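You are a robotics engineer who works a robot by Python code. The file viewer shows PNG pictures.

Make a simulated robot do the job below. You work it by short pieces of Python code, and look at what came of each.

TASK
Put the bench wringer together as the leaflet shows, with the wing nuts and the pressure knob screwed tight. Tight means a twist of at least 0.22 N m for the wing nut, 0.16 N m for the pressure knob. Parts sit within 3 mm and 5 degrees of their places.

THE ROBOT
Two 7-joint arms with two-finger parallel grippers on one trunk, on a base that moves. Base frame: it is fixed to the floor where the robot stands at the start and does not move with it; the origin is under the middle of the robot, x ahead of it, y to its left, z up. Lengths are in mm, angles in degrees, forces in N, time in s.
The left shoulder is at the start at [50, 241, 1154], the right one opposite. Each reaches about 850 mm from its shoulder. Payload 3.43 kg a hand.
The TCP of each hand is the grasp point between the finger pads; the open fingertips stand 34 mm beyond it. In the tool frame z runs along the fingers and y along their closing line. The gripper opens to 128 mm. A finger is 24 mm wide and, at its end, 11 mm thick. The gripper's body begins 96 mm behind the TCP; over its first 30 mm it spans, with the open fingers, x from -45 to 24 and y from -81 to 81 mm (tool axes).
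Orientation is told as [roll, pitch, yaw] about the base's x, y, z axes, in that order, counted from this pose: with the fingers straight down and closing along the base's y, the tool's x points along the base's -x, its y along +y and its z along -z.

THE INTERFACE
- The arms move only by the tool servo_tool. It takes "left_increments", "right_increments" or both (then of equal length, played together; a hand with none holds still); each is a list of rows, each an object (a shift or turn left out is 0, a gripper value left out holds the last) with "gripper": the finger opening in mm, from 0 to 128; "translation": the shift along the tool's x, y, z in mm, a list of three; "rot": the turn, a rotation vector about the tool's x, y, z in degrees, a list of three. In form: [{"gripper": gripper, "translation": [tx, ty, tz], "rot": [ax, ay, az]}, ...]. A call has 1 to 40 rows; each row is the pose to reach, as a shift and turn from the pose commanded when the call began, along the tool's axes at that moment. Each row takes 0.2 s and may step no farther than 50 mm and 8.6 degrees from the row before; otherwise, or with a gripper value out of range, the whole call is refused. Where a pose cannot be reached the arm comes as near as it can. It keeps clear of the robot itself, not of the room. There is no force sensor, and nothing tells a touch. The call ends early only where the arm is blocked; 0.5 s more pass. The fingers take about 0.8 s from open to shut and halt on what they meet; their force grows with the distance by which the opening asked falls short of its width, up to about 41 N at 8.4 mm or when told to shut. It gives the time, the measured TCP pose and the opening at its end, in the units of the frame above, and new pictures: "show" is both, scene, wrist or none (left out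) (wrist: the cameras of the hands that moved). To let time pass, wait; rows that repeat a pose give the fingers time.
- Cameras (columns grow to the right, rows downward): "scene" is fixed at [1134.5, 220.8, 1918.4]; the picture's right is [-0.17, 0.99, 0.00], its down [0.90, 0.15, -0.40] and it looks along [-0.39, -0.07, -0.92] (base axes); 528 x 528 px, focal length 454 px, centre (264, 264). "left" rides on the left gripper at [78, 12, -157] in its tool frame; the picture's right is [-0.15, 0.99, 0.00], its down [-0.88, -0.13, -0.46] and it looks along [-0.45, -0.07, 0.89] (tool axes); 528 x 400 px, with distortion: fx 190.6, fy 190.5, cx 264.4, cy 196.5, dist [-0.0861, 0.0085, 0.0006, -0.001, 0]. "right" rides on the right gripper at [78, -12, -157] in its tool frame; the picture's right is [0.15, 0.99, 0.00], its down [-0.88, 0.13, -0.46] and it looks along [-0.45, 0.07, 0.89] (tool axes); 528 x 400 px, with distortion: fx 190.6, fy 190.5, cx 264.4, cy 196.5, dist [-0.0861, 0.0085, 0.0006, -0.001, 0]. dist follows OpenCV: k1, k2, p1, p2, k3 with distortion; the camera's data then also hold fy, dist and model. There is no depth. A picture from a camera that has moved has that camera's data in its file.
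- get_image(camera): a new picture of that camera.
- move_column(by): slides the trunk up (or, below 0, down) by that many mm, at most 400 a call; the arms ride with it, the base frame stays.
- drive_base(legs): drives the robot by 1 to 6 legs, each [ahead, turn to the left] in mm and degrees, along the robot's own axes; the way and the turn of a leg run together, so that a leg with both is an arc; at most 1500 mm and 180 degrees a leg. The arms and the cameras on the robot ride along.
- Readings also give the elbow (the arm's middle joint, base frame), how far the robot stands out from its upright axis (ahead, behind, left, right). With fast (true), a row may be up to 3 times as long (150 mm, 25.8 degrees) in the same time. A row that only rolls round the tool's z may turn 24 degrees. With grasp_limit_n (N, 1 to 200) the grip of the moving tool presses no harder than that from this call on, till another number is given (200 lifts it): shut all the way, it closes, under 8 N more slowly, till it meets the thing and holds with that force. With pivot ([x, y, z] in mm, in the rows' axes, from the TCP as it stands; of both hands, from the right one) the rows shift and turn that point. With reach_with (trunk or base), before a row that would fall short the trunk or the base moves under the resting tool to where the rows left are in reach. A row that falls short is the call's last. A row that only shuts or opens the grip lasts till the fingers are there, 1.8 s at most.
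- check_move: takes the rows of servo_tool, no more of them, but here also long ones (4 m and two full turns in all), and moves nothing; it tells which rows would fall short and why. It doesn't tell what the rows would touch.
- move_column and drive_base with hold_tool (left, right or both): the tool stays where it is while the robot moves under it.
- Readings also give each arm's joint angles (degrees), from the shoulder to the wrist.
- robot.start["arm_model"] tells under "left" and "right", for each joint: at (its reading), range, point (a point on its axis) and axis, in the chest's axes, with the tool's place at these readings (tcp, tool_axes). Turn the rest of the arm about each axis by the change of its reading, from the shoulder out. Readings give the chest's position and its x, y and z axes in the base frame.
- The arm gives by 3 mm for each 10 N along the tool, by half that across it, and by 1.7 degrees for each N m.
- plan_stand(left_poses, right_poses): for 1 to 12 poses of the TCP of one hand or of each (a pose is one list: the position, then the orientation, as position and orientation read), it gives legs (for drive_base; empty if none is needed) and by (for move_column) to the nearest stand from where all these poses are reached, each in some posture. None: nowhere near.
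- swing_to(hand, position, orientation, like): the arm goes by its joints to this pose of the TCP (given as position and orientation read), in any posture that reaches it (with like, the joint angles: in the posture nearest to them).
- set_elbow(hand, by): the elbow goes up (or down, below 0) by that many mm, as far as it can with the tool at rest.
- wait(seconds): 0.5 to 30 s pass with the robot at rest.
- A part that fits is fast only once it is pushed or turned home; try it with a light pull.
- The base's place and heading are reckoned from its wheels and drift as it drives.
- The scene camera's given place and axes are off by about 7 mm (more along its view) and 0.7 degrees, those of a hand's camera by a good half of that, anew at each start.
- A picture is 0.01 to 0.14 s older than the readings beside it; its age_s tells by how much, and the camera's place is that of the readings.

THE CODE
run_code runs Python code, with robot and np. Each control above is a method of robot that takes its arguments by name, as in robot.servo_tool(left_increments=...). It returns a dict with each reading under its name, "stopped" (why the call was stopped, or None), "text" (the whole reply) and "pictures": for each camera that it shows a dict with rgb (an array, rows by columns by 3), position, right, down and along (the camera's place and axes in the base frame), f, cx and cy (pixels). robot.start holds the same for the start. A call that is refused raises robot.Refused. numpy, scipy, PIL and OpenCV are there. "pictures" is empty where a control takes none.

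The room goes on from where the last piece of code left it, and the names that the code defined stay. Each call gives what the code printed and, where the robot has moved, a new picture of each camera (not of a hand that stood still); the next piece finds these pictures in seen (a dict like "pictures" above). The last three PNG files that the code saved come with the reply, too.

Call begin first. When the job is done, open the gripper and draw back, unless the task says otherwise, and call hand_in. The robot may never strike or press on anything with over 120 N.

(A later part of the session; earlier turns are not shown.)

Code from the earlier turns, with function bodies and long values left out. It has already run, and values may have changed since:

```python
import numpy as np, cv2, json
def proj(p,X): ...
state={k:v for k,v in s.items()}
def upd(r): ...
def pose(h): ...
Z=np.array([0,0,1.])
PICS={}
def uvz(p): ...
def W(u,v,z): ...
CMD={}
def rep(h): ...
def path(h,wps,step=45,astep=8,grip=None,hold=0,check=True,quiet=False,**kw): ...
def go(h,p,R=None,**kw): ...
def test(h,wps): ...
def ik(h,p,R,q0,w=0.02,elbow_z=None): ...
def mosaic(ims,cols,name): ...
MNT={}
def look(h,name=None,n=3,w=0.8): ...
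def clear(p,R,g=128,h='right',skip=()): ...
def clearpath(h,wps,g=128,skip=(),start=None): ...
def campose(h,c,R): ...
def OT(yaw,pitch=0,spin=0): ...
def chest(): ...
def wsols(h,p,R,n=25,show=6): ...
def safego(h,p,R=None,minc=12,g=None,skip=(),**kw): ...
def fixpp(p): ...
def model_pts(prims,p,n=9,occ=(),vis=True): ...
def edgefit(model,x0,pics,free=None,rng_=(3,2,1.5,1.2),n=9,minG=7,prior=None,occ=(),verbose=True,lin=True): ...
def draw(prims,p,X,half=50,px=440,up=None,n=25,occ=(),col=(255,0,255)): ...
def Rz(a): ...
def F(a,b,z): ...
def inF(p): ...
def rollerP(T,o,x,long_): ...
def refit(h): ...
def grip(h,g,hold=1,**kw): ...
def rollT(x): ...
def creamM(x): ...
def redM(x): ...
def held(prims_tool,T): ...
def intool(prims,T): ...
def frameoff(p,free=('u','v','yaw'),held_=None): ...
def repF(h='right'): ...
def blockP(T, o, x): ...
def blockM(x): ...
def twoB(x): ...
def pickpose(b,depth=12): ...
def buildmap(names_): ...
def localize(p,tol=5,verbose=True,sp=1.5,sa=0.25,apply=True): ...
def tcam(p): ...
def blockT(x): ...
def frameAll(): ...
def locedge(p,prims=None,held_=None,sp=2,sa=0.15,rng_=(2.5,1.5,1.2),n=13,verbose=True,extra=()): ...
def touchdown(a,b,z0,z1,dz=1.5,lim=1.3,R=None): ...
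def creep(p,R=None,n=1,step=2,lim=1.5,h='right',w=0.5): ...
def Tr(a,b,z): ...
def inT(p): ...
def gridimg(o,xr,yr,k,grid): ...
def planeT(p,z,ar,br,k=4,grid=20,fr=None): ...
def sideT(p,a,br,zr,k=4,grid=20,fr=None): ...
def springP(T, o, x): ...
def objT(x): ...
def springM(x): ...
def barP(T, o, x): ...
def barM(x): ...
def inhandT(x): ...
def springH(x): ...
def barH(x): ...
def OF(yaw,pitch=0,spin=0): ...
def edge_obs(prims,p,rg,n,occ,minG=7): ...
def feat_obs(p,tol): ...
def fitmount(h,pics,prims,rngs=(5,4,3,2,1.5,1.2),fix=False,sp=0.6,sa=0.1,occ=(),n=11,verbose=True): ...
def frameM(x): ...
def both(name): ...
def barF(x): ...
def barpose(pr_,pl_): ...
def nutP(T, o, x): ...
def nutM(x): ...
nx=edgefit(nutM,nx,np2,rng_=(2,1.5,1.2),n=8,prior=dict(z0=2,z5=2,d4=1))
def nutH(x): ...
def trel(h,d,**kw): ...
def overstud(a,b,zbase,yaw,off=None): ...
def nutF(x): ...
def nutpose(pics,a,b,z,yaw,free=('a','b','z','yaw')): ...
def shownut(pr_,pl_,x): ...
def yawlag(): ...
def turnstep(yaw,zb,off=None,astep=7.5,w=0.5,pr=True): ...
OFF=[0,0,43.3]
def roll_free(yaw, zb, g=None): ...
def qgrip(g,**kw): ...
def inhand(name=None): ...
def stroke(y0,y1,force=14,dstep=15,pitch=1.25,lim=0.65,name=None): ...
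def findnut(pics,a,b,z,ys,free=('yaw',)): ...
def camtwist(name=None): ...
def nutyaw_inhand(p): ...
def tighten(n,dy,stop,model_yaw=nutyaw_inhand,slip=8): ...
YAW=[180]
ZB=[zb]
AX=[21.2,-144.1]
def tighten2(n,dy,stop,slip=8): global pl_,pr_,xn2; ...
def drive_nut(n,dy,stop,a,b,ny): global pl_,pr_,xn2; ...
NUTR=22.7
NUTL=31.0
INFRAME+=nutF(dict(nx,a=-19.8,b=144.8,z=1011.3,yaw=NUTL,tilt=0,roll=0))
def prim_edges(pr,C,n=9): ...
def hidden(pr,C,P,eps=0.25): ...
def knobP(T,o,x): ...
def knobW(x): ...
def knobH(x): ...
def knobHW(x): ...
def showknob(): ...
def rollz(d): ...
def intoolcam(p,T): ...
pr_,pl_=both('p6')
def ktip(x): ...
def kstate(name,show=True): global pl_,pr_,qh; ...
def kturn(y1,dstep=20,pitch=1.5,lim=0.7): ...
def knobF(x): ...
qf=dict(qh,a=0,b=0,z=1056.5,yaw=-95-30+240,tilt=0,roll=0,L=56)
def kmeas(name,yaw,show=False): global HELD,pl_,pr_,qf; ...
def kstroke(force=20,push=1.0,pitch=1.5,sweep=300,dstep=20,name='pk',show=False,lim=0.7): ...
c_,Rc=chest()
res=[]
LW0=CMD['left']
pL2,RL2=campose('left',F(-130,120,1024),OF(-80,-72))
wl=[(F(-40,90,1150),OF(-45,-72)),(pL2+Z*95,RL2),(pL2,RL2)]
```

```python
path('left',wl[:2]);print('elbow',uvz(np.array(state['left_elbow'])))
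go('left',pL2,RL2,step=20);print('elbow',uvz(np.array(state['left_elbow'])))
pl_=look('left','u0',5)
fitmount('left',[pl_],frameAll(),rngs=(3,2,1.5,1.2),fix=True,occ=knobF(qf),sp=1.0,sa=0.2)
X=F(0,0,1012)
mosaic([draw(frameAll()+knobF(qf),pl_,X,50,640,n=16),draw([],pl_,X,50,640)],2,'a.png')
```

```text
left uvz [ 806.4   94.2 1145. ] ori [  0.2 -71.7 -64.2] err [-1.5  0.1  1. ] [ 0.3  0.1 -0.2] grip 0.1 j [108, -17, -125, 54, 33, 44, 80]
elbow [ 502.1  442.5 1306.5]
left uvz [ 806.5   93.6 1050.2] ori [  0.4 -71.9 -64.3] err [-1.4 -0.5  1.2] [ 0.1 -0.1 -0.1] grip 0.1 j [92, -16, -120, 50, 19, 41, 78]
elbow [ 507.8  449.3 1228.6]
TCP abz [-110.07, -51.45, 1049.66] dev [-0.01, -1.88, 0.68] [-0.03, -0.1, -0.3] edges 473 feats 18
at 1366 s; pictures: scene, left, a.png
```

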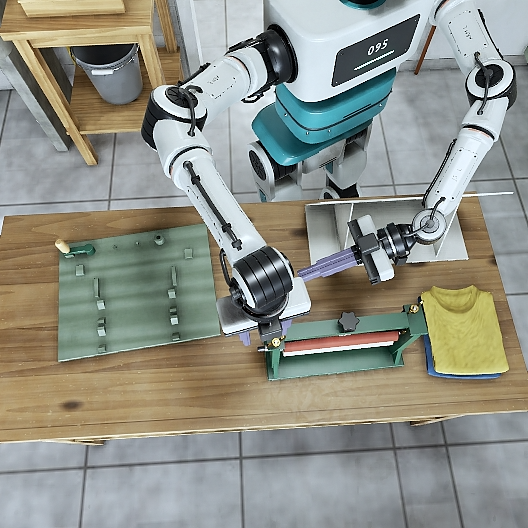

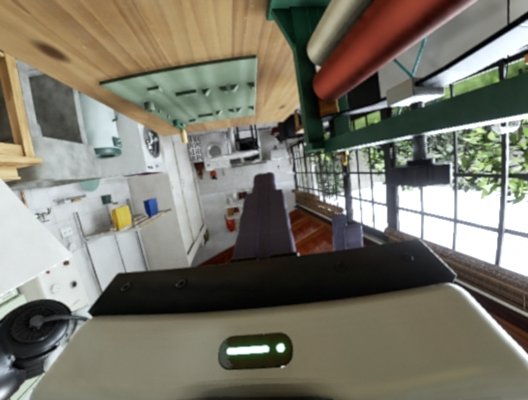

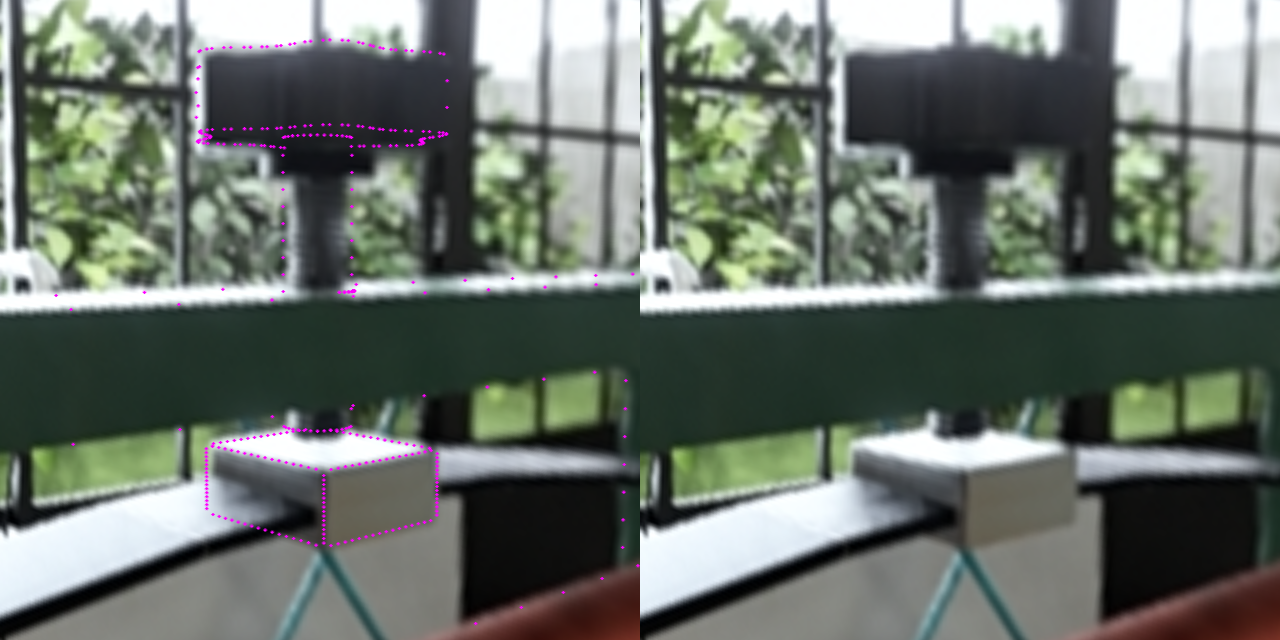

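```python
im=draw([],pl_,F(0,0,995),22,700)
g=(np.clip(im/255.,0,1)**1.6*255).astype(np.uint8)
mosaic([im,g],2,'a.png')
mosaic([np.asarray(PICS[n]['rgb']).astype(np.uint8) for n in['leaf0','lf0','lf1','lf2','lf3','lf4','lf5','lf6','lf7','lf8'] if np.asarray(PICS[n]['rgb']).shape[0]==400][:9],3,'b.png')
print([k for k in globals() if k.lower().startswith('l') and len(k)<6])
```

```text
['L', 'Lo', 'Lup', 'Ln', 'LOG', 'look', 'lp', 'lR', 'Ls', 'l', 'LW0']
at 1366 s; pictures: a.png, b.png
```

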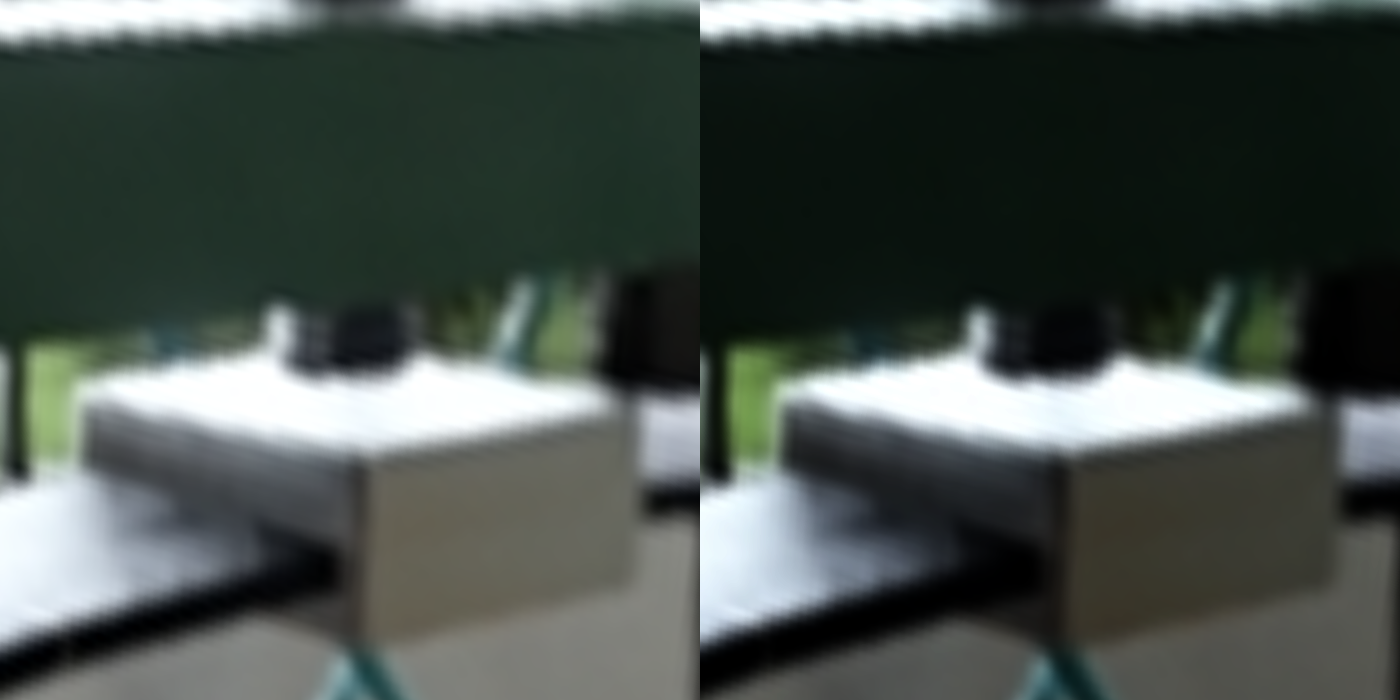

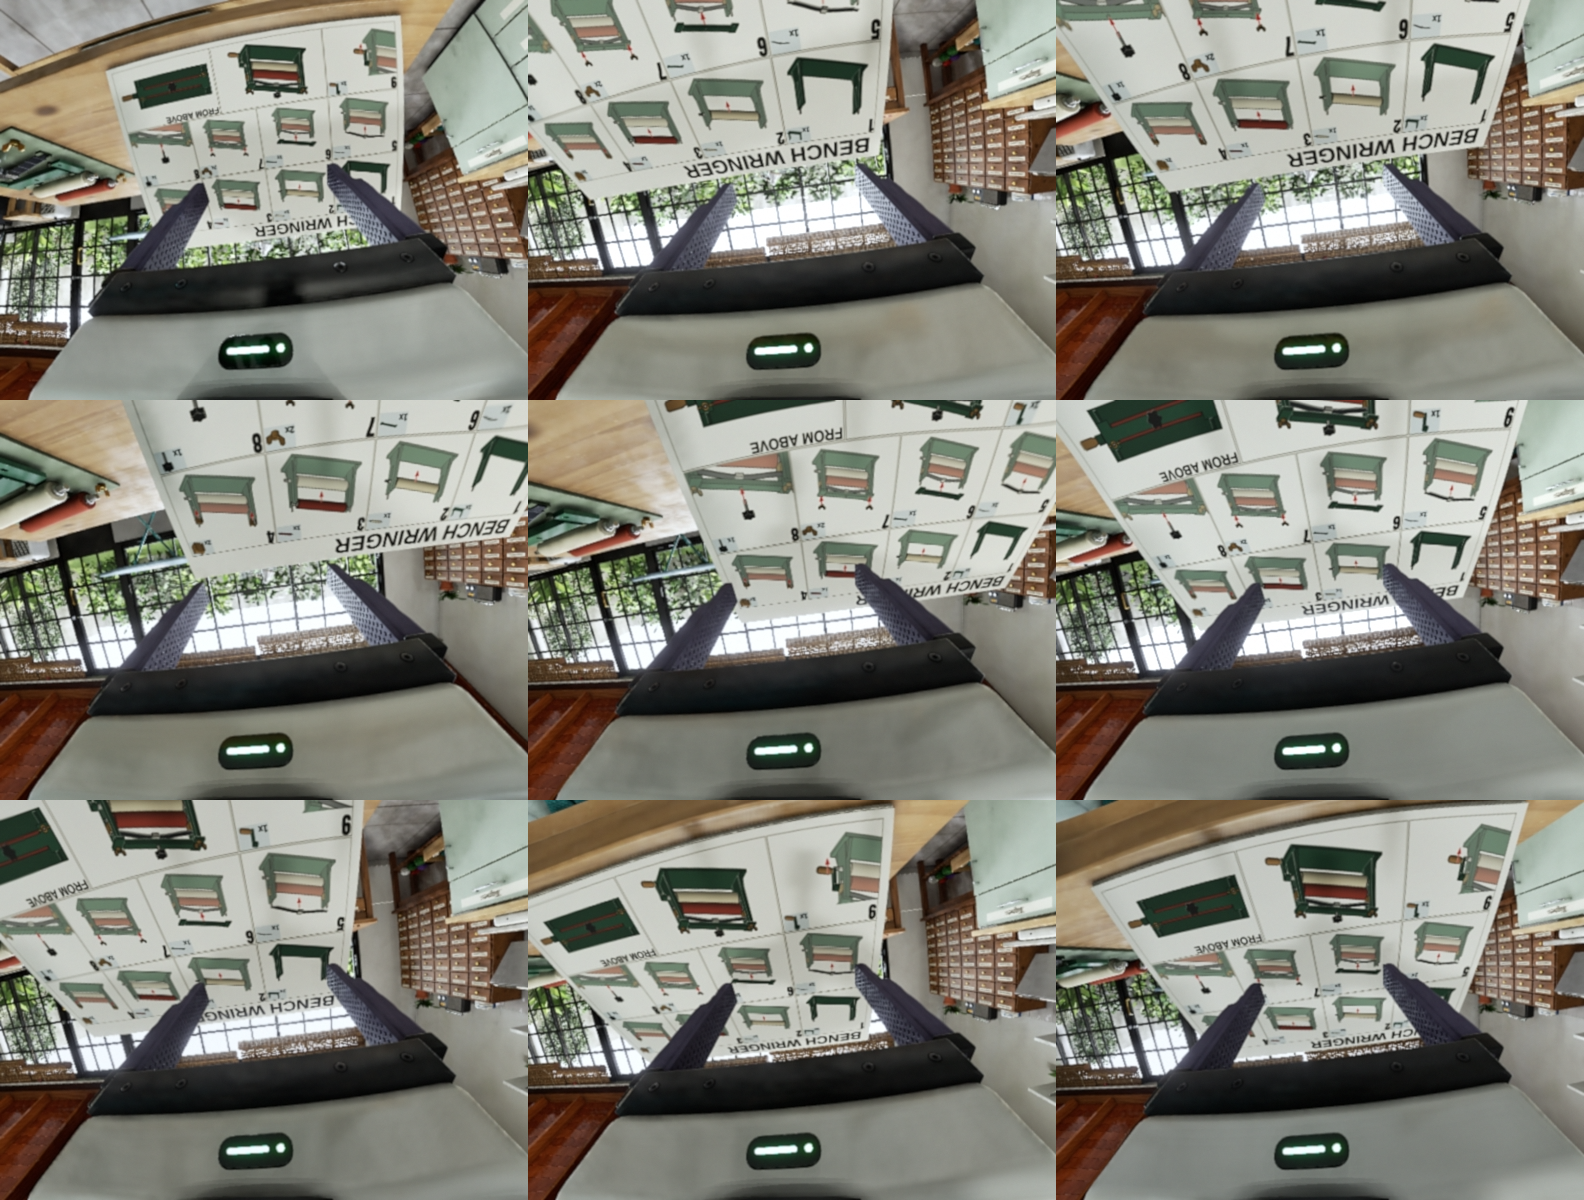

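```python
wl2=[(pL2+Z*95,RL2),(F(-40,90,1150),OF(-45,-72)),LW0]
print(clearpath('left',wl2,0));go('left',*wl2[0],step=25);path('left',wl2[1:])
y0=qf['yaw']+30
path('right',[overstud(*AX,1075,10,OFF)]);YAW[0]=10;ZB[0]=1075
roll_free(y0,1075)
go('right',*overstud(*AX,1010,y0,OFF),step=20);ZB[0]=1010
go('right',*overstud(*AX,qf['z']-56+1.5,y0,OFF),step=5);ZB[0]=qf['z']-56+1.5
kmeas('pk',qf['yaw']);print(yawlag())
```

```text
[(23, 'lf2'), (48, 'lf2'), (33, 'lf2')]
left uvz [ 809.    93.6 1146.2] ori [  0.3 -71.9 -64.1] err [ 1.1 -0.5  2.2] [ 0.1 -0.  -0. ] grip 0.1 j [104, -15, -117, 54, 20, 42, 87]
left uvz [ 909.  296. 1117.] ori [ -0.7 -69.9  -5.3] err [-0.8 -1.1 -0. ] [-0.2  0.1 -0.2] grip 0.1 j [102, 3, -112, 78, 27, -22, 88]
right uvz [ 913.9  151.6 1141.8] ori [ 0.   0.  26.2] err [-0.8  0.9 -4.8] [ 0.  0. -0.] grip 53.8 j [-52, 147, 46, 65, 127, -87, 33]
right uvz [ 914.9  150.8 1077.2] ori [ -0.1   0.  160.9] err [ 0.2  0.2 -4.4] [ 0.1 -0.  -0.1] grip 53.8 j [-63, 140, 59, 71, 114, -85, -95]
right uvz [ 914.7  151.4 1064. ] ori [ -0.1   0.  160.9] err [-0.   0.8 -4.7] [ 0.1 -0.  -0.1] grip 53.8 j [-64, 140, 59, 71, 113, -84, -95]
knob a 0.69 b 0.04 top 1051.32 tip 995.32 yaw 115.2 (expected 114.8) TCP [   0.2   -0.2 1065.8]
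(np.float64(-0.11976508119072232), array([ 0. ,  0.8, -4.5]))
at 1376 s; pictures: scene, right, left
```

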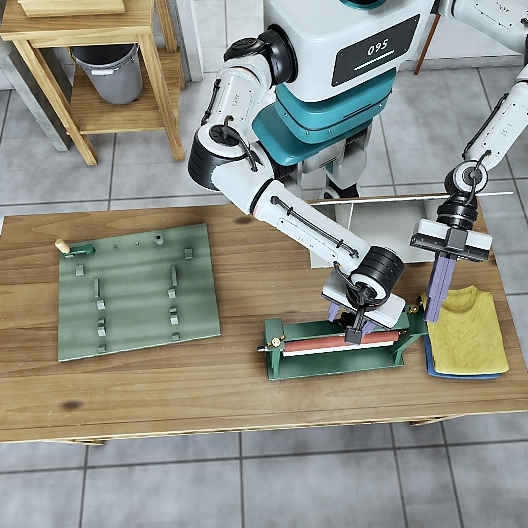

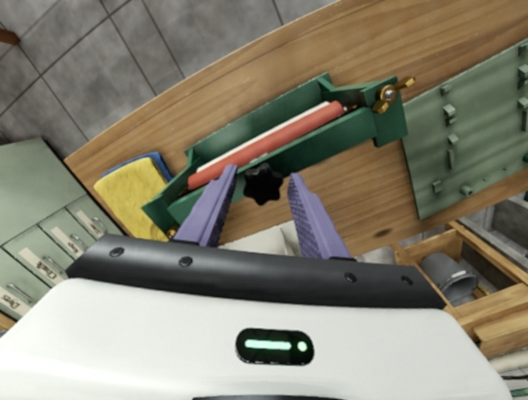

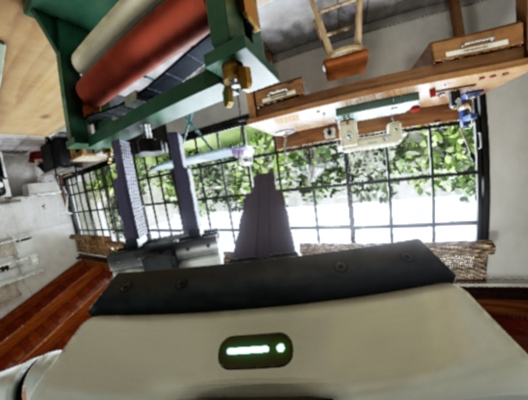

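```python
def kread():
    global qf,pr_
    yl,l=yawlag();pr_=look('right','tq',5,w=0.5)
    tw=fitmount('right',[pr_],frameAll(),rngs=(2,1.2),fix=True,sp=0.8,sa=0.4,verbose=False,occ=knobF(qf))[11]
    qf=edgefit(knobF,qf,[pr_],free=['a','b','yaw'],rng_=(2,1.5,1),n=16,verbose=False)
    print(f"hand {YAW[0]:.1f} twist read {yl:.2f} cam {tw:.2f} knob {qf['yaw']:.1f} (+30: {qf['yaw']+30:.1f}) grip {state['right_gripper_width']} j7 {state['right_joint angles'][6]} lag",l)
    return yl,tw
roll_free(145.3,ZB[0]);kread();qgrip(44);qgrip(0,grasp_limit_n=200);kread()
for i in range(10):
    turnstep(YAW[0]-1.0,ZB[0],OFF,pr=False);yl,tw=kread()
    if (yl+tw)/2>1.05:break
```

```text
hand 145.3 twist read -0.12 cam -0.19 knob 115.2 (+30: 145.2) grip 53.8 j7 -95.7 lag [ 0.   0.9 -4.5]
hand 145.3 twist read -0.02 cam -0.19 knob 115.4 (+30: 145.4) grip 36.2 j7 -95.7 lag [ 0.   0.8 -4.5]
hand 144.3 twist read 0.88 cam 0.47 knob 114.7 (+30: 144.7) grip 36.2 j7 -95.6 lag [ 0.   0.8 -4.5]
hand 143.3 twist read 1.88 cam 0.18 knob 113.5 (+30: 143.5) grip 36.2 j7 -95.5 lag [-0.1  0.8 -4.5]
hand 142.3 twist read 2.08 cam 0.25 knob 113.0 (+30: 143.0) grip 36.2 j7 -94.8 lag [-0.1  0.9 -4.5]
at 1385 s; pictures: scene, right
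```

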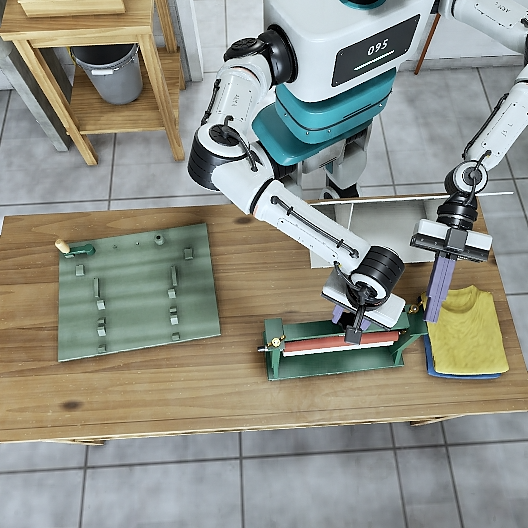

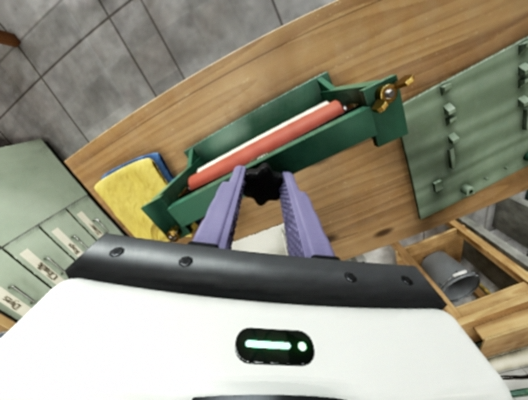

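```python
turnstep(YAW[0]+1.8,ZB[0],OFF);kread()
qgrip(54);kread();roll_free(125,ZB[0]+1);kmeas('pk',115,True)
```

```text
yaw 144.1 zb 997.05 twistlag 0.28 lag [-0.1  0.9 -4.5] grip 36.2 j7 -94.8
hand 144.1 twist read 0.28 cam 0.16 knob 114.4 (+30: 144.4) grip 36.2 j7 -94.8 lag [-0.1  0.9 -4.5]
hand 144.1 twist read -0.22 cam -0.33 knob 114.9 (+30: 144.9) grip 54.2 j7 -94.4 lag [ 0.7 -0.1 -4.4]
knob a 0.07 b 0.95 top 1051.69 tip 995.69 yaw 114.8 (expected 115.0) TCP [   0.     0.5 1069. ]
at 1392 s; pictures: scene, right, a.png
```

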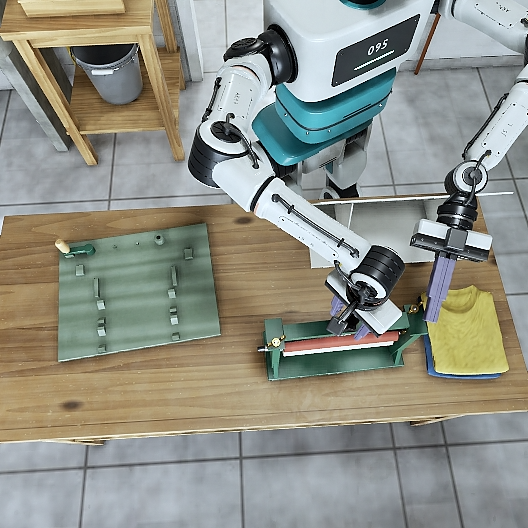

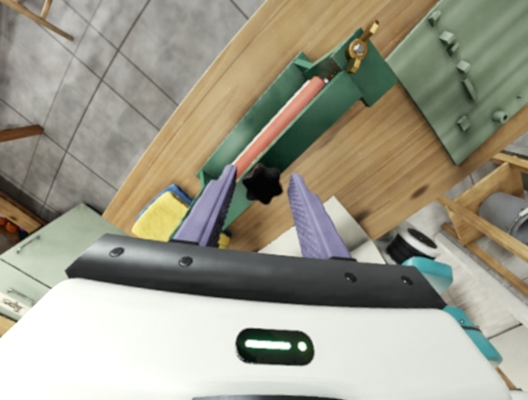

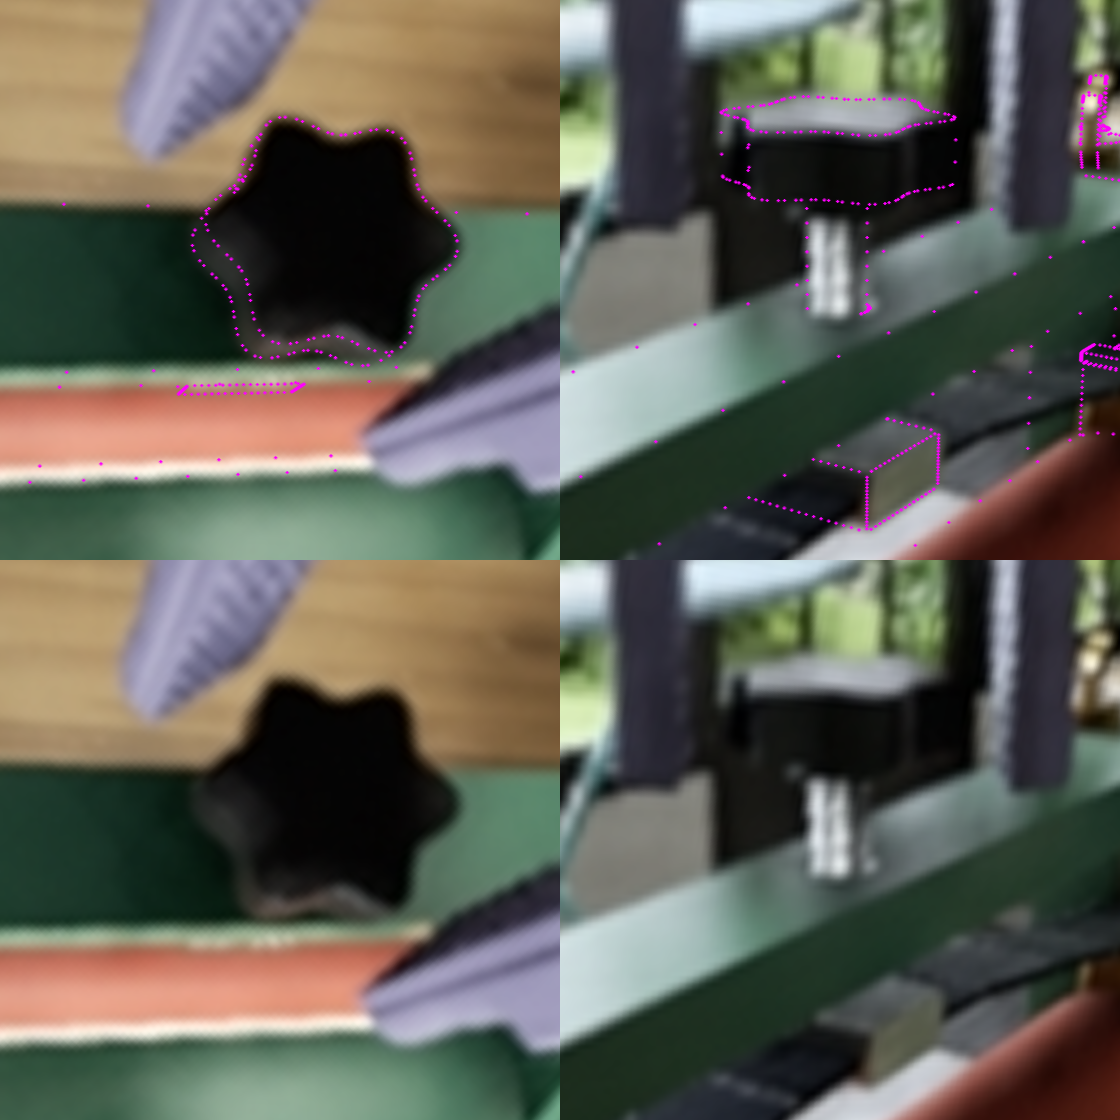

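```python
def kread2():
    yl,l=yawlag()
    print(f"hand {YAW[0]:.1f} twist {yl:.2f} actual {YAW[0]+yl:.2f} grip {state['right_gripper_width']} j7 {state['right_joint angles'][6]} lag",l);return yl
roll_free(144.9,ZB[0]-1);qgrip(44);qgrip(0,grasp_limit_n=200);kread2()
for i in range(3):
    turnstep(YAW[0]+0.4,ZB[0],OFF,pr=False);kread2()
```

```text
hand 144.9 twist -0.22 actual 144.68 grip 36.1 j7 -95.2 lag [-0.3  0.8 -4.7]
hand 145.3 twist -0.52 actual 144.78 grip 36.1 j7 -95.3 lag [-0.2  0.7 -4.7]
hand 145.7 twist -0.42 actual 145.28 grip 36.1 j7 -95.8 lag [-0.2  0.7 -4.7]
hand 146.1 twist -0.82 actual 145.28 grip 36.1 j7 -95.9 lag [-0.2  0.7 -4.7]
at 1398 s; pictures: scene, right
```

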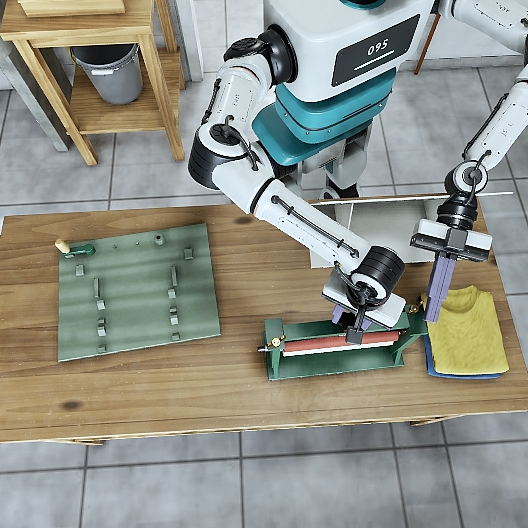

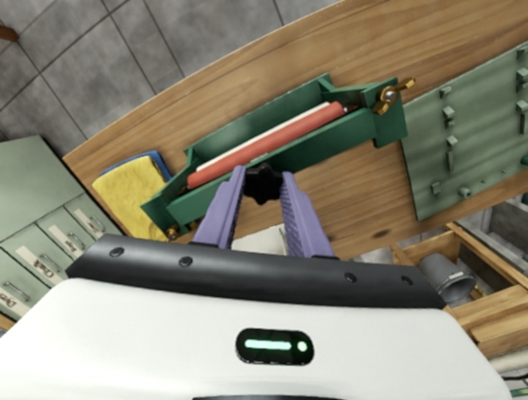

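```python
for i in range(2):
    turnstep(YAW[0]+0.3,ZB[0],OFF,pr=False);kread2()
```

```text
hand 146.4 twist -0.62 actual 145.78 grip 36.1 j7 -96.3 lag [-0.2  0.7 -4.7]
hand 146.7 twist -0.52 actual 146.18 grip 36.1 j7 -96.8 lag [-0.2  0.7 -4.7]
at 1400 s; pictures: scene
```

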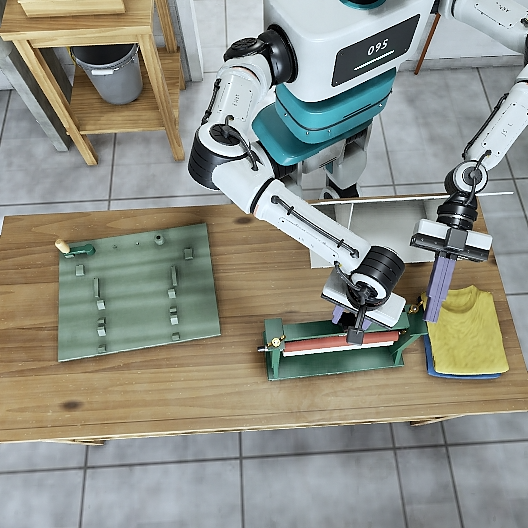

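```python
def profile(steps,stop=None):
    out=[]
    for d in steps:
        yl,l=turnstep(YAW[0]+d,ZB[0]+d/360*1.5,OFF,pr=False);out.append((round(float(YAW[0]+yl),1),round(float(yl),2)))
        if stop and abs(yl)>stop:break
    print(out);return out
o1=profile([0.6]*12+[1.2]*14)
o2=profile([-1.2]*14+[-0.6]*20,stop=1.3)
```

```text
[(146.8, -0.52), (147.3, -0.62), (147.7, -0.82), (148.7, -0.42), (149.2, -0.52), (149.7, -0.62), (150.4, -0.52), (150.9, -0.62), (151.5, -0.62), (152.0, -0.72), (152.6, -0.72), (153.4, -0.52), (154.7, -0.42), (155.7, -0.62), (156.9, -0.62), (158.5, -0.22), (159.7, -0.22), (160.9, -0.22), (162.1, -0.22), (163.4, -0.12), (164.3, -0.42), (165.6, -0.32), (167.0, -0.12), (168.0, -0.32), (169.4, -0.12), (170.6, -0.12)]
[(169.7, 0.18), (168.3, -0.02), (167.4, 0.28), (166.1, 0.18), (164.8, 0.08), (163.8, 0.28), (162.6, 0.28), (161.4, 0.28), (160.1, 0.18), (159.0, 0.28), (157.8, 0.28), (156.7, 0.38), (155.5, 0.38), (154.3, 0.38), (154.1, 0.78), (153.4, 0.68), (153.0, 0.88), (152.0, 0.48), (151.4, 0.48), (150.9, 0.58), (150.3, 0.58), (149.7, 0.58), (149.2, 0.68), (148.6, 0.68), (147.6, 0.28), (147.2, 0.48), (146.7, 0.58), (146.2, 0.68), (145.3, 0.38), (144.9, 0.58), (144.8, 1.08), (144.8, 1.68)]
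at 1453 s; pictures: scene
```

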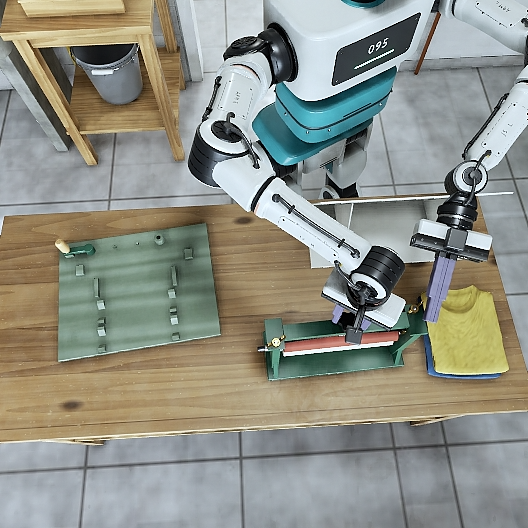

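```python
turnstep(144.3,ZB[0],OFF);qgrip(54);kread2()
o3=profile([0.6]*14+[1.2]*8)
o4=profile([-1.2]*8+[-0.6]*14)
```

```text
yaw 144.3 zb 997.04 twistlag 0.48 lag [-0.3  0.8 -4.6] grip 36.1 j7 -95.5
hand 144.3 twist -0.22 actual 144.08 grip 54.3 j7 -95.0 lag [-0.2  0.7 -4.6]
[(145.0, 0.08), (145.5, -0.02), (146.0, -0.12), (146.5, -0.22), (147.3, -0.02), (147.9, -0.02), (148.4, -0.12), (148.9, -0.22), (149.7, -0.02), (150.2, -0.12), (150.6, -0.32), (151.5, -0.02), (152.1, -0.02), (152.6, -0.12), (153.9, -0.02), (154.9, -0.22), (156.2, -0.12), (157.3, -0.22), (158.6, -0.12), (159.8, -0.12), (160.9, -0.22), (162.3, -0.02)]
[(161.3, 0.18), (160.2, 0.28), (159.0, 0.28), (157.6, 0.08), (156.4, 0.08), (155.3, 0.18), (154.1, 0.18), (152.7, -0.02), (152.2, 0.08), (151.8, 0.28), (150.9, -0.02), (150.4, 0.08), (150.0, 0.28), (149.4, 0.28), (148.5, -0.02), (148.0, 0.08), (147.4, 0.08), (146.6, -0.12), (146.2, 0.08), (145.7, 0.18), (144.9, -0.02), (144.3, -0.02)]
at 1496 s; pictures: scene, right
```

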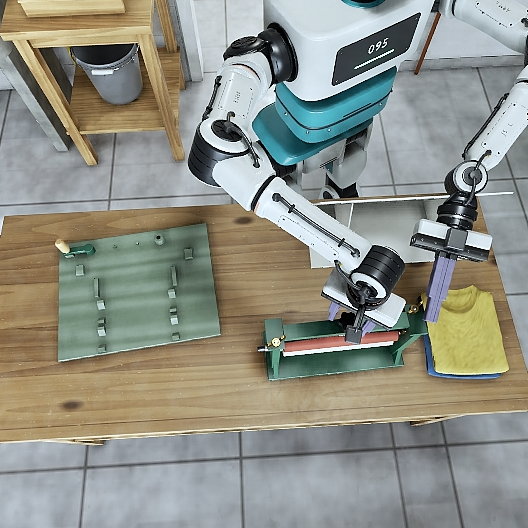

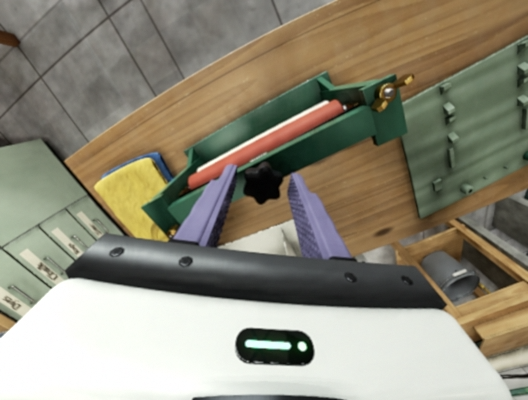

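```python
roll_free(125,ZB[0]+1);kmeas('pk',115)
INFRAME+=knobF(dict(qf,a=0,b=0.2,z=1051.4))
go('right',CMD['right'][0]+Z*75,None);ZB[0]+=75
OFF[:]=[0,0,43.3];AX[:]=[20.6,-145.0]
y0=NUTR+180-105
w=[overstud(*AX,1095,y0,OFF),overstud(*AX,1030,y0,OFF),overstud(*AX,1013.5,y0,OFF)]
print(clearpath('right',w,54,skip=('nutR',)),test('right',w+[overstud(*AX,1013.5,y0-100,OFF),overstud(*AX,1013.5,y0-210,OFF)]))
path('right',w[:1]);YAW[0]=y0;ZB[0]=1095
```

```text
knob a 0.14 b 0.94 top 1051.50 tip 995.50 yaw 115.0 (expected 115.0) TCP [  -0.     0.6 1068.8]
right uvz [ 914.5  150.2 1139.7] ori [ -0.1   0.1 141.2] err [-0.2 -0.4 -4.9] [ 0.  -0.1 -0. ] grip 54.3 j [-56, 144, 55, 66, 120, -90, -79]
[(56, 'knob'), (12, 'bar'), (0, 'bar')] right hand would fall short: row 11, 12, 13 (row 11: joint 1, 7 at its end (1 is at the shoulder); short by 1.0 mm and 83.0 degrees; another posture of the arm reaches the last pose; with reach_with the robot looks for a place from which the rows are in reach)
right uvz [ 943.7    8.3 1134.4] ori [ -0.1   0.  114.1] err [-0.5  1.4 -3.9] [ 0.  -0.1  0.2] grip 54.3 j [-49, 129, 47, 67, 115, -92, -66]
at 1501 s; pictures: scene, right
```

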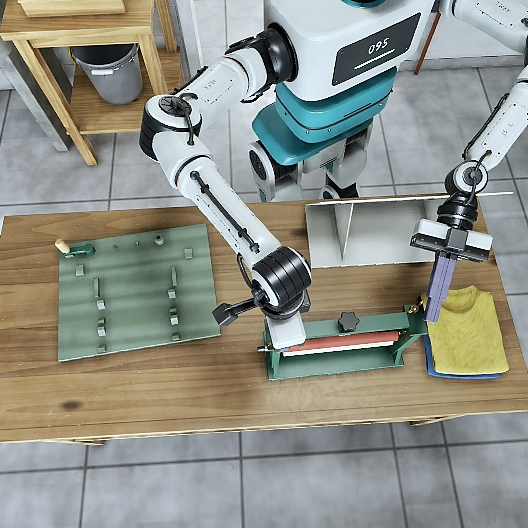

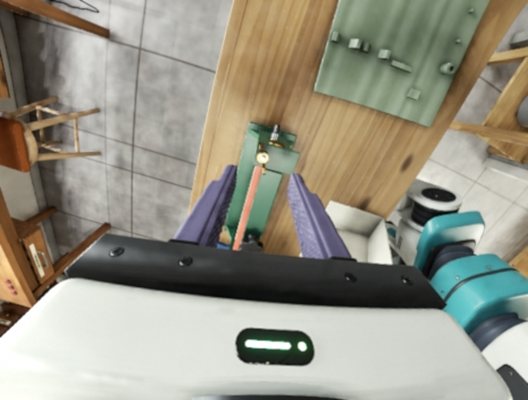

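```python
def dropnut(a,b):
    INFRAME[:]=[pr for pr in INFRAME if not (np.hypot(inF(pr[2])[0]-a,inF(pr[2])[1]-b)<1.5 and abs(inF(pr[2])[2]-1011.3)<0.2)]
n0=len(INFRAME);dropnut(20,-145);print(n0,len(INFRAME))
go('right',*overstud(*AX,1030,y0,OFF),step=20);go('right',*overstud(*AX,1016,y0,OFF),step=5);ZB[0]=1016
HELD=[];pr_,pl_=both('tr')
xn2=findnut([pr_],20.1,-145,1011.3,np.arange(10,36,2.),free=('a','b','yaw'))
```

```text
39 35
right uvz [ 942.8    7.  1070.5] ori [ -0.1   0.1 114.2] err [-1.4  0.1 -2.8] [-0.1 -0.1  0.3] grip 54.3 j [-55, 126, 47, 71, 113, -84, -65]
right uvz [ 944.6    7.7 1054.5] ori [ -0.1   0.1 114.2] err [ 0.4  0.8 -4.8] [-0.1 -0.1  0.3] grip 54.3 j [-56, 125, 47, 72, 112, -82, -64]
TCP abz [20.23, -145.47, 1057.37] dev [-0.37, -0.47, -1.93] [0.12, -0.03, 0.21] edges 483 feats 56
TCP abz [3.65, 146.24, 1117.1] dev [-0.43, -0.53, 0.09] [-0.17, -0.02, -0.27] edges 773 feats 9
n 189 med 0.31 a=21.03(0.08), b=-145.67(0.15), yaw=22.69(0.25)
at 1504 s; pictures: scene, right
```

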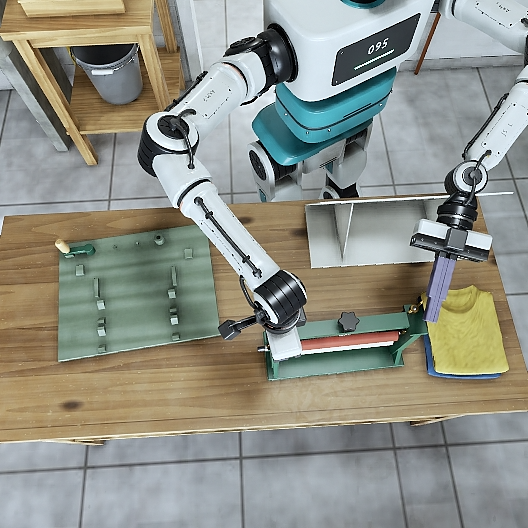

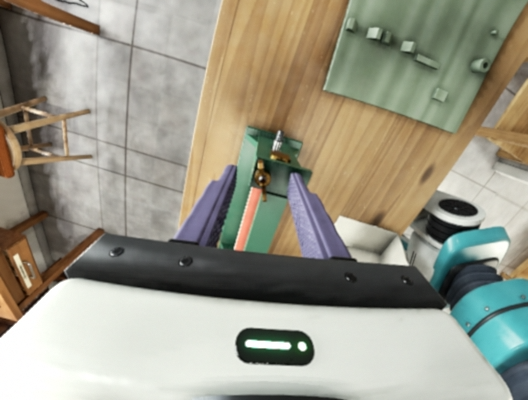

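```python
turnstep(YAW[0],1013.6,OFF);print(qgrip(20,grasp_limit_n=200))
def drive2(n,dy,stop=1.8):
    out=[];prev=None
    for i in range(n):
        yl,l=turnstep(YAW[0]-dy,ZB[0]-dy/360*1.25,OFF,pr=False);g=state['right_gripper_width']
        out.append((round(float(YAW[0]+yl),1),round(float(yl),2),g))
        if yl>stop or g>29.5 or np.abs(l[:2]).max()>3.5:print('HALT',l);break
    print(out);print('j7',state['right_joint angles'][6],'lag',l)
def nutnow(a,b):
    global pr_,xn2
    pr_=look('right','tq',4,w=0.5);T=pose('right');pr_['T0']=(CMD['right'][0]-Z*1.5,T[1])
    fitmount('right',[pr_],frameAll(),rngs=(2.5,1.5,1.2),fix=True,sp=1,sa=0.4,verbose=False)
    yh=YAW[0]+yawlag()[0]
    xn2=findnut([pr_],a,b,1011.3,yh+np.arange(124,144,1.5),free=('a','b','yaw'));print('nut yaw',round(xn2['yaw']%180,1),'rel',round(xn2['yaw']-yh,1))
drive2(4,4);drive2(22,3);nutnow(20.3,-145.2)
```

```text
yaw 97.7 zb 1013.60 twistlag 0.18 lag [-0.2  0.7 -3.3] grip 54.3 j7 -64.8
20.0
[(93.9, 0.18, 20.0), (89.9, 0.18, 20.0), (85.9, 0.18, 20.0), (81.9, 0.18, 20.0)]
j7 -49.1 lag [-0.1  0.8 -3. ]
HALT [-0.1  1.1 -3.1]
[(78.9, 0.18, 20.5), (76.1, 0.38, 21.4), (73.3, 0.58, 22.7), (71.3, 1.58, 22.9), (69.2, 2.48, 24.1)]
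j7 -36.7 lag [-0.1  1.1 -3.1]
n 115 med 0.19 a=19.77(0.08), b=-145.73(0.12), yaw=199.53(0.31)
nut yaw 19.5 rel 130.4
at 1516 s; pictures: scene, right
```

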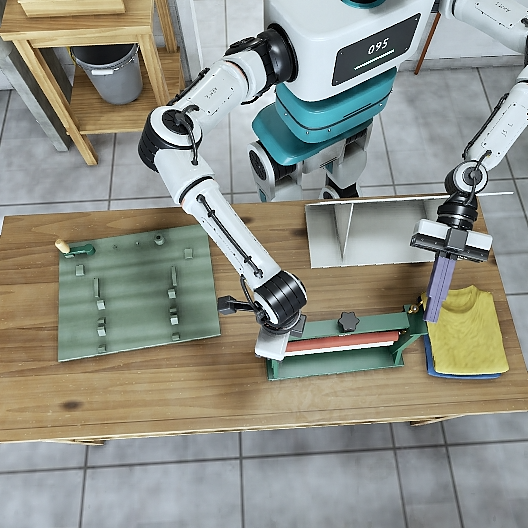

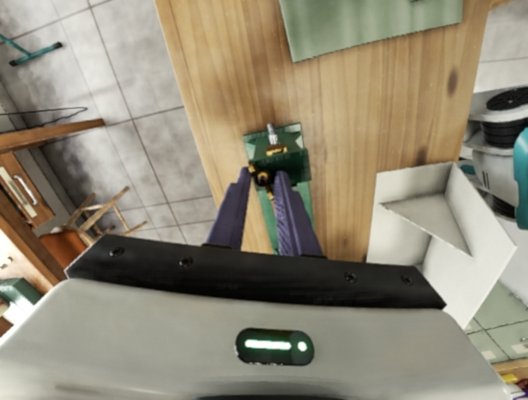

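```python
turnstep(YAW[0]+14,ZB[0],OFF);qgrip(54)
pr_,pl_=both('tr');xn2=findnut([pr_],20.1,-145,1011.3,np.arange(10,36,2.),free=('a','b','yaw'));NUTR=xn2['yaw']
INFRAME+=nutF(dict(nx,a=20.1,b=-145,z=1011.3,yaw=NUTR,tilt=0,roll=0))
go('right',CMD['right'][0]+Z*90,None);ZB[0]+=90
wl=[(F(5,250,1140),OF(-10,-70)),(F(12,356,1148),OF(-3,-70))];print(clearpath('left',wl,0));path('left',wl)
AX[:]=[-19.3,144.8];y0=NUTL+180-105
w=[overstud(*AX,1100,y0,OFF),overstud(*AX,1030,y0,OFF),overstud(*AX,1013.5,y0,OFF)]
print(clearpath('right',w,54,skip=('nutL',)),test('right',w+[overstud(*AX,1013.5,y0-100,OFF)]))
```

```text
yaw 80.7 zb 1013.49 twistlag -0.02 lag [ 0.1  0.2 -5.2] grip 19.7 j7 -47.9
TCP abz [20.26, -145.29, 1054.58] dev [-0.34, -0.29, -2.21] [0.26, -0.13, -0.2] edges 486 feats 53
TCP abz [3.54, 146.27, 1117.18] dev [-0.54, -0.5, 0.17] [-0.15, -0.04, -0.25] edges 758 feats 7
n 197 med 0.33 a=20.66(0.07), b=-146.35(0.16), yaw=20.10(0.29)
right uvz [ 943.7    5.6 1144.4] ori [-0.2 -0.3 96.9] err [-0.5 -1.3 -2.4] [ 0.3 -0.2 -0. ] grip 54.5 j [-47, 130, 44, 65, 118, -92, -51]
[(32, 'lf2'), (40, 'lf2')]
left uvz [ 904.4  506.3 1147.5] ori [  0.1 -70.2  13. ] err [-0.4 -0.1 -0.5] [ 0.1 -0.2 -0.1] grip 0.1 j [107, 20, -116, 80, 32, -25, 86]
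[(58, 'knob'), (12, 'bar'), (0, 'bar')] right hand would fall short: row 2, 3, 4, 5, 6, 7, 8 (row 2: joint 1, 2 at its end (1 is at the shoulder); short by 99.0 mm and 8.0 degrees; another posture of the arm reaches the last pose; with reach_with the robot looks for a place from which the rows are in reach)
at 1522 s; pictures: scene, right, left
```

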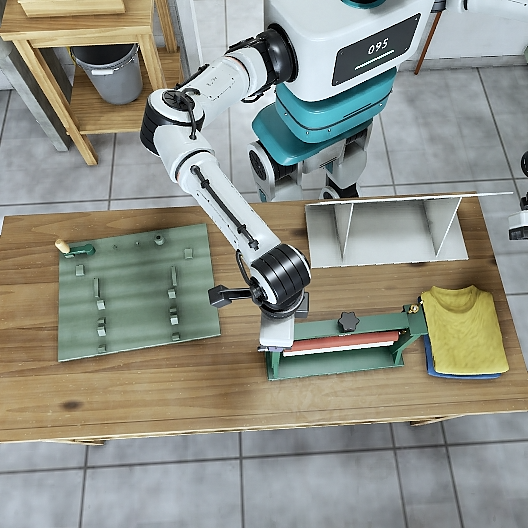

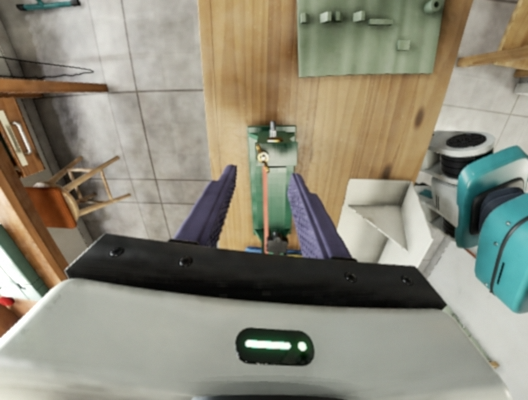

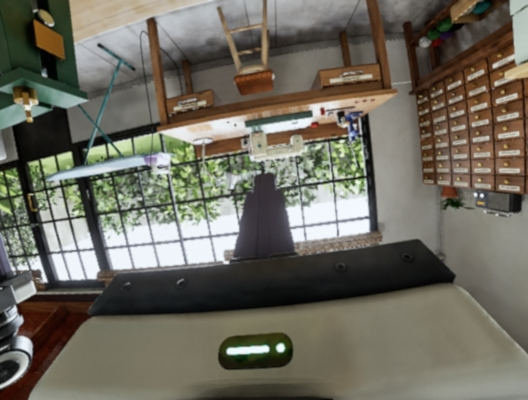

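```python
go('right',F(10,-120,1150),OF(60))
print(uvz(np.array(state['right_elbow'])))
r=upd(robot.set_elbow(hand='right',by=-140));print(r['text'][:300]);rep('right');print(uvz(np.array(state['right_elbow'])))
print(test('right',w+[overstud(*AX,1013.5,y0-100,OFF)]))
```

```text
right uvz [ 931.5   31.1 1146.6] ori [-0.4  0.  76. ] err [-0.5 -0.1 -3.4] [-0.1 -0.4 -0.2] grip 54.5 j [-45, 132, 42, 69, 120, -90, -26]
[ 681.  -139.2 1372.1]
clock: 1524.5
left_position: [771.3, 692.5, 1147.4]
left_orientation: [0.2, -70.2, 13.0]
left_gripper_width: 0.1
left_joint angles: [107.1, 19.4, -116.1, 80.4, 31.8, -25.3, 86.4]
left_elbow: [267.3, 690.5, 1309.5]
right_position: [902.3, 234.9, 1146.5]
right_orientation: [-0.2, 0.0, 76.1]
right_grip
right uvz [ 931.9   30.8 1146.5] ori [-0.2  0.  76.1] err [-0.2 -0.4 -3.5] [-0.  -0.2 -0.1] grip 54.5 j [-64, 125, 78, 69, 100, -104, -21]
[ 702.  -151.8 1308. ]
right hand would fall short: row 2, 3, 4, 5, 6, 7, 8 (row 2: joint 1, 2 at its end (1 is at the shoulder); short by 97.0 mm and 16.0 degrees; another posture of the arm reaches the last pose; with reach_with the robot looks for a place from which the rows are in reach)
at 1525 s; pictures: scene, right
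```

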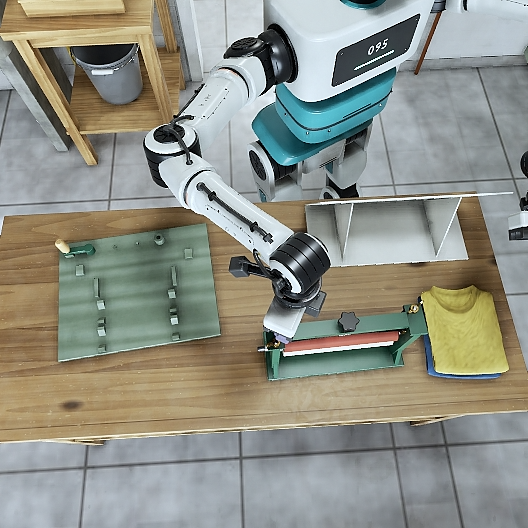

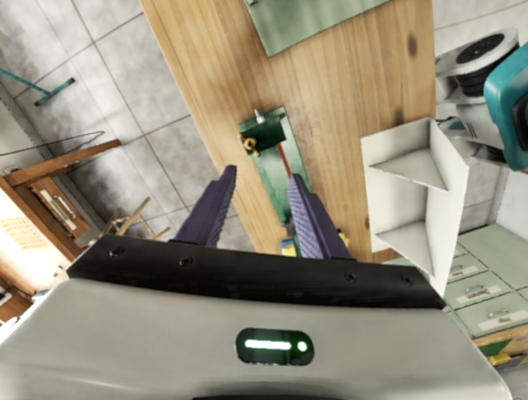

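```python
safego('right',W(820,-190,1160),OT(30))
print(uvz(np.array(state['right_elbow'])))
S=wsols('right',*CMD['right'],n=40,show=14)
```

```text
right uvz [ 818.6 -188.4 1156.2] ori [ 0.1 -0.2 42.9] err [-1.4  1.6 -3.8] [ 0.2 -0.1  0.2] grip 54.5 j [38, 100, -17, 92, 99, -111, -3]
[ 563.2 -299.7 1280.1]
26 [134, 3, 102, 92, 45, 78, 93] elbow [ 646.   50. 1444.]
25 [123, 2, 91, 92, 57, 87, 86] elbow [ 675.   73. 1399.]
18 [112, 3, 81, 92, 67, 97, 81] elbow [ 698.   81. 1352.]
18 [112, 3, 81, 92, 67, 97, 81] elbow [ 698.   81. 1352.]
17 [153, 10, 119, 92, 21, 67, 111] elbow [ 596.  -16. 1495.]
17 [24, 113, -17, 92, 112, -98, -7] elbow [ 541. -289. 1346.]
17 [25, 113, -17, 92, 111, -98, -7] elbow [ 541. -290. 1345.]
16 [25, 113, -17, 92, 111, -99, -7] elbow [ 541. -290. 1344.]
14 [109, 4, 77, 92, -109, -101, -101] elbow [ 706.   81. 1334.]
14 [108, 4, 77, 92, 71, 101, 79] elbow [ 706.   81. 1333.]
10 [105, 5, 73, 92, -106, -105, -102] elbow [ 713.   79. 1315.]
10 [7, 137, -29, 92, -43, 77, 159] elbow [ 526. -221. 1451.]
10 [104, 5, 73, 92, -105, -105, -102] elbow [ 714.   79. 1312.]
9 [12, 131, -25, 92, -50, 81, 163] elbow [ 526. -243. 1428.]
at 1527 s; pictures: scene, right
```

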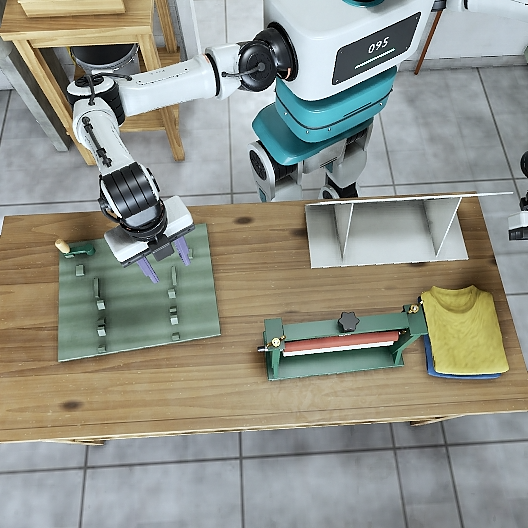

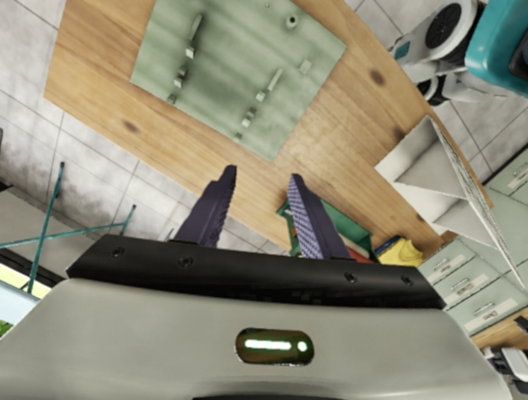

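```python
safego('right',W(820,-190,1050),OT(30))
r=upd(robot.set_elbow(hand='right',by=-90));rep('right');print(uvz(np.array(state['right_elbow'])))
safego('right',W(870,-110,1090),OT(40));print(uvz(np.array(state['right_elbow'])))
```

```text
right uvz [ 819.6 -188.7 1047.9] ori [ 0.1 -0.2 42.9] err [-0.4  1.3 -2.1] [ 0.2 -0.1  0.2] grip 54.5 j [41, 106, -43, 99, 102, -87, -4]
right uvz [ 819.1 -188.4 1047.3] ori [ 0.1 -0.2 42.9] err [-0.9  1.6 -2.7] [ 0.2 -0.1  0.2] grip 54.5 j [103, 99, -89, 99, 90, -103, -2]
[ 553.7 -309.9 1212.5]
right uvz [ 870.4 -108.5 1087.2] ori [ 0.1  0.2 52.6] err [ 0.4  1.5 -2.8] [-0.1  0.2 -0.1] grip 54.5 j [102, 82, -86, 90, 92, -106, -4]
[ 628.3 -264.3 1240.1]
at 1532 s; pictures: scene, right
```

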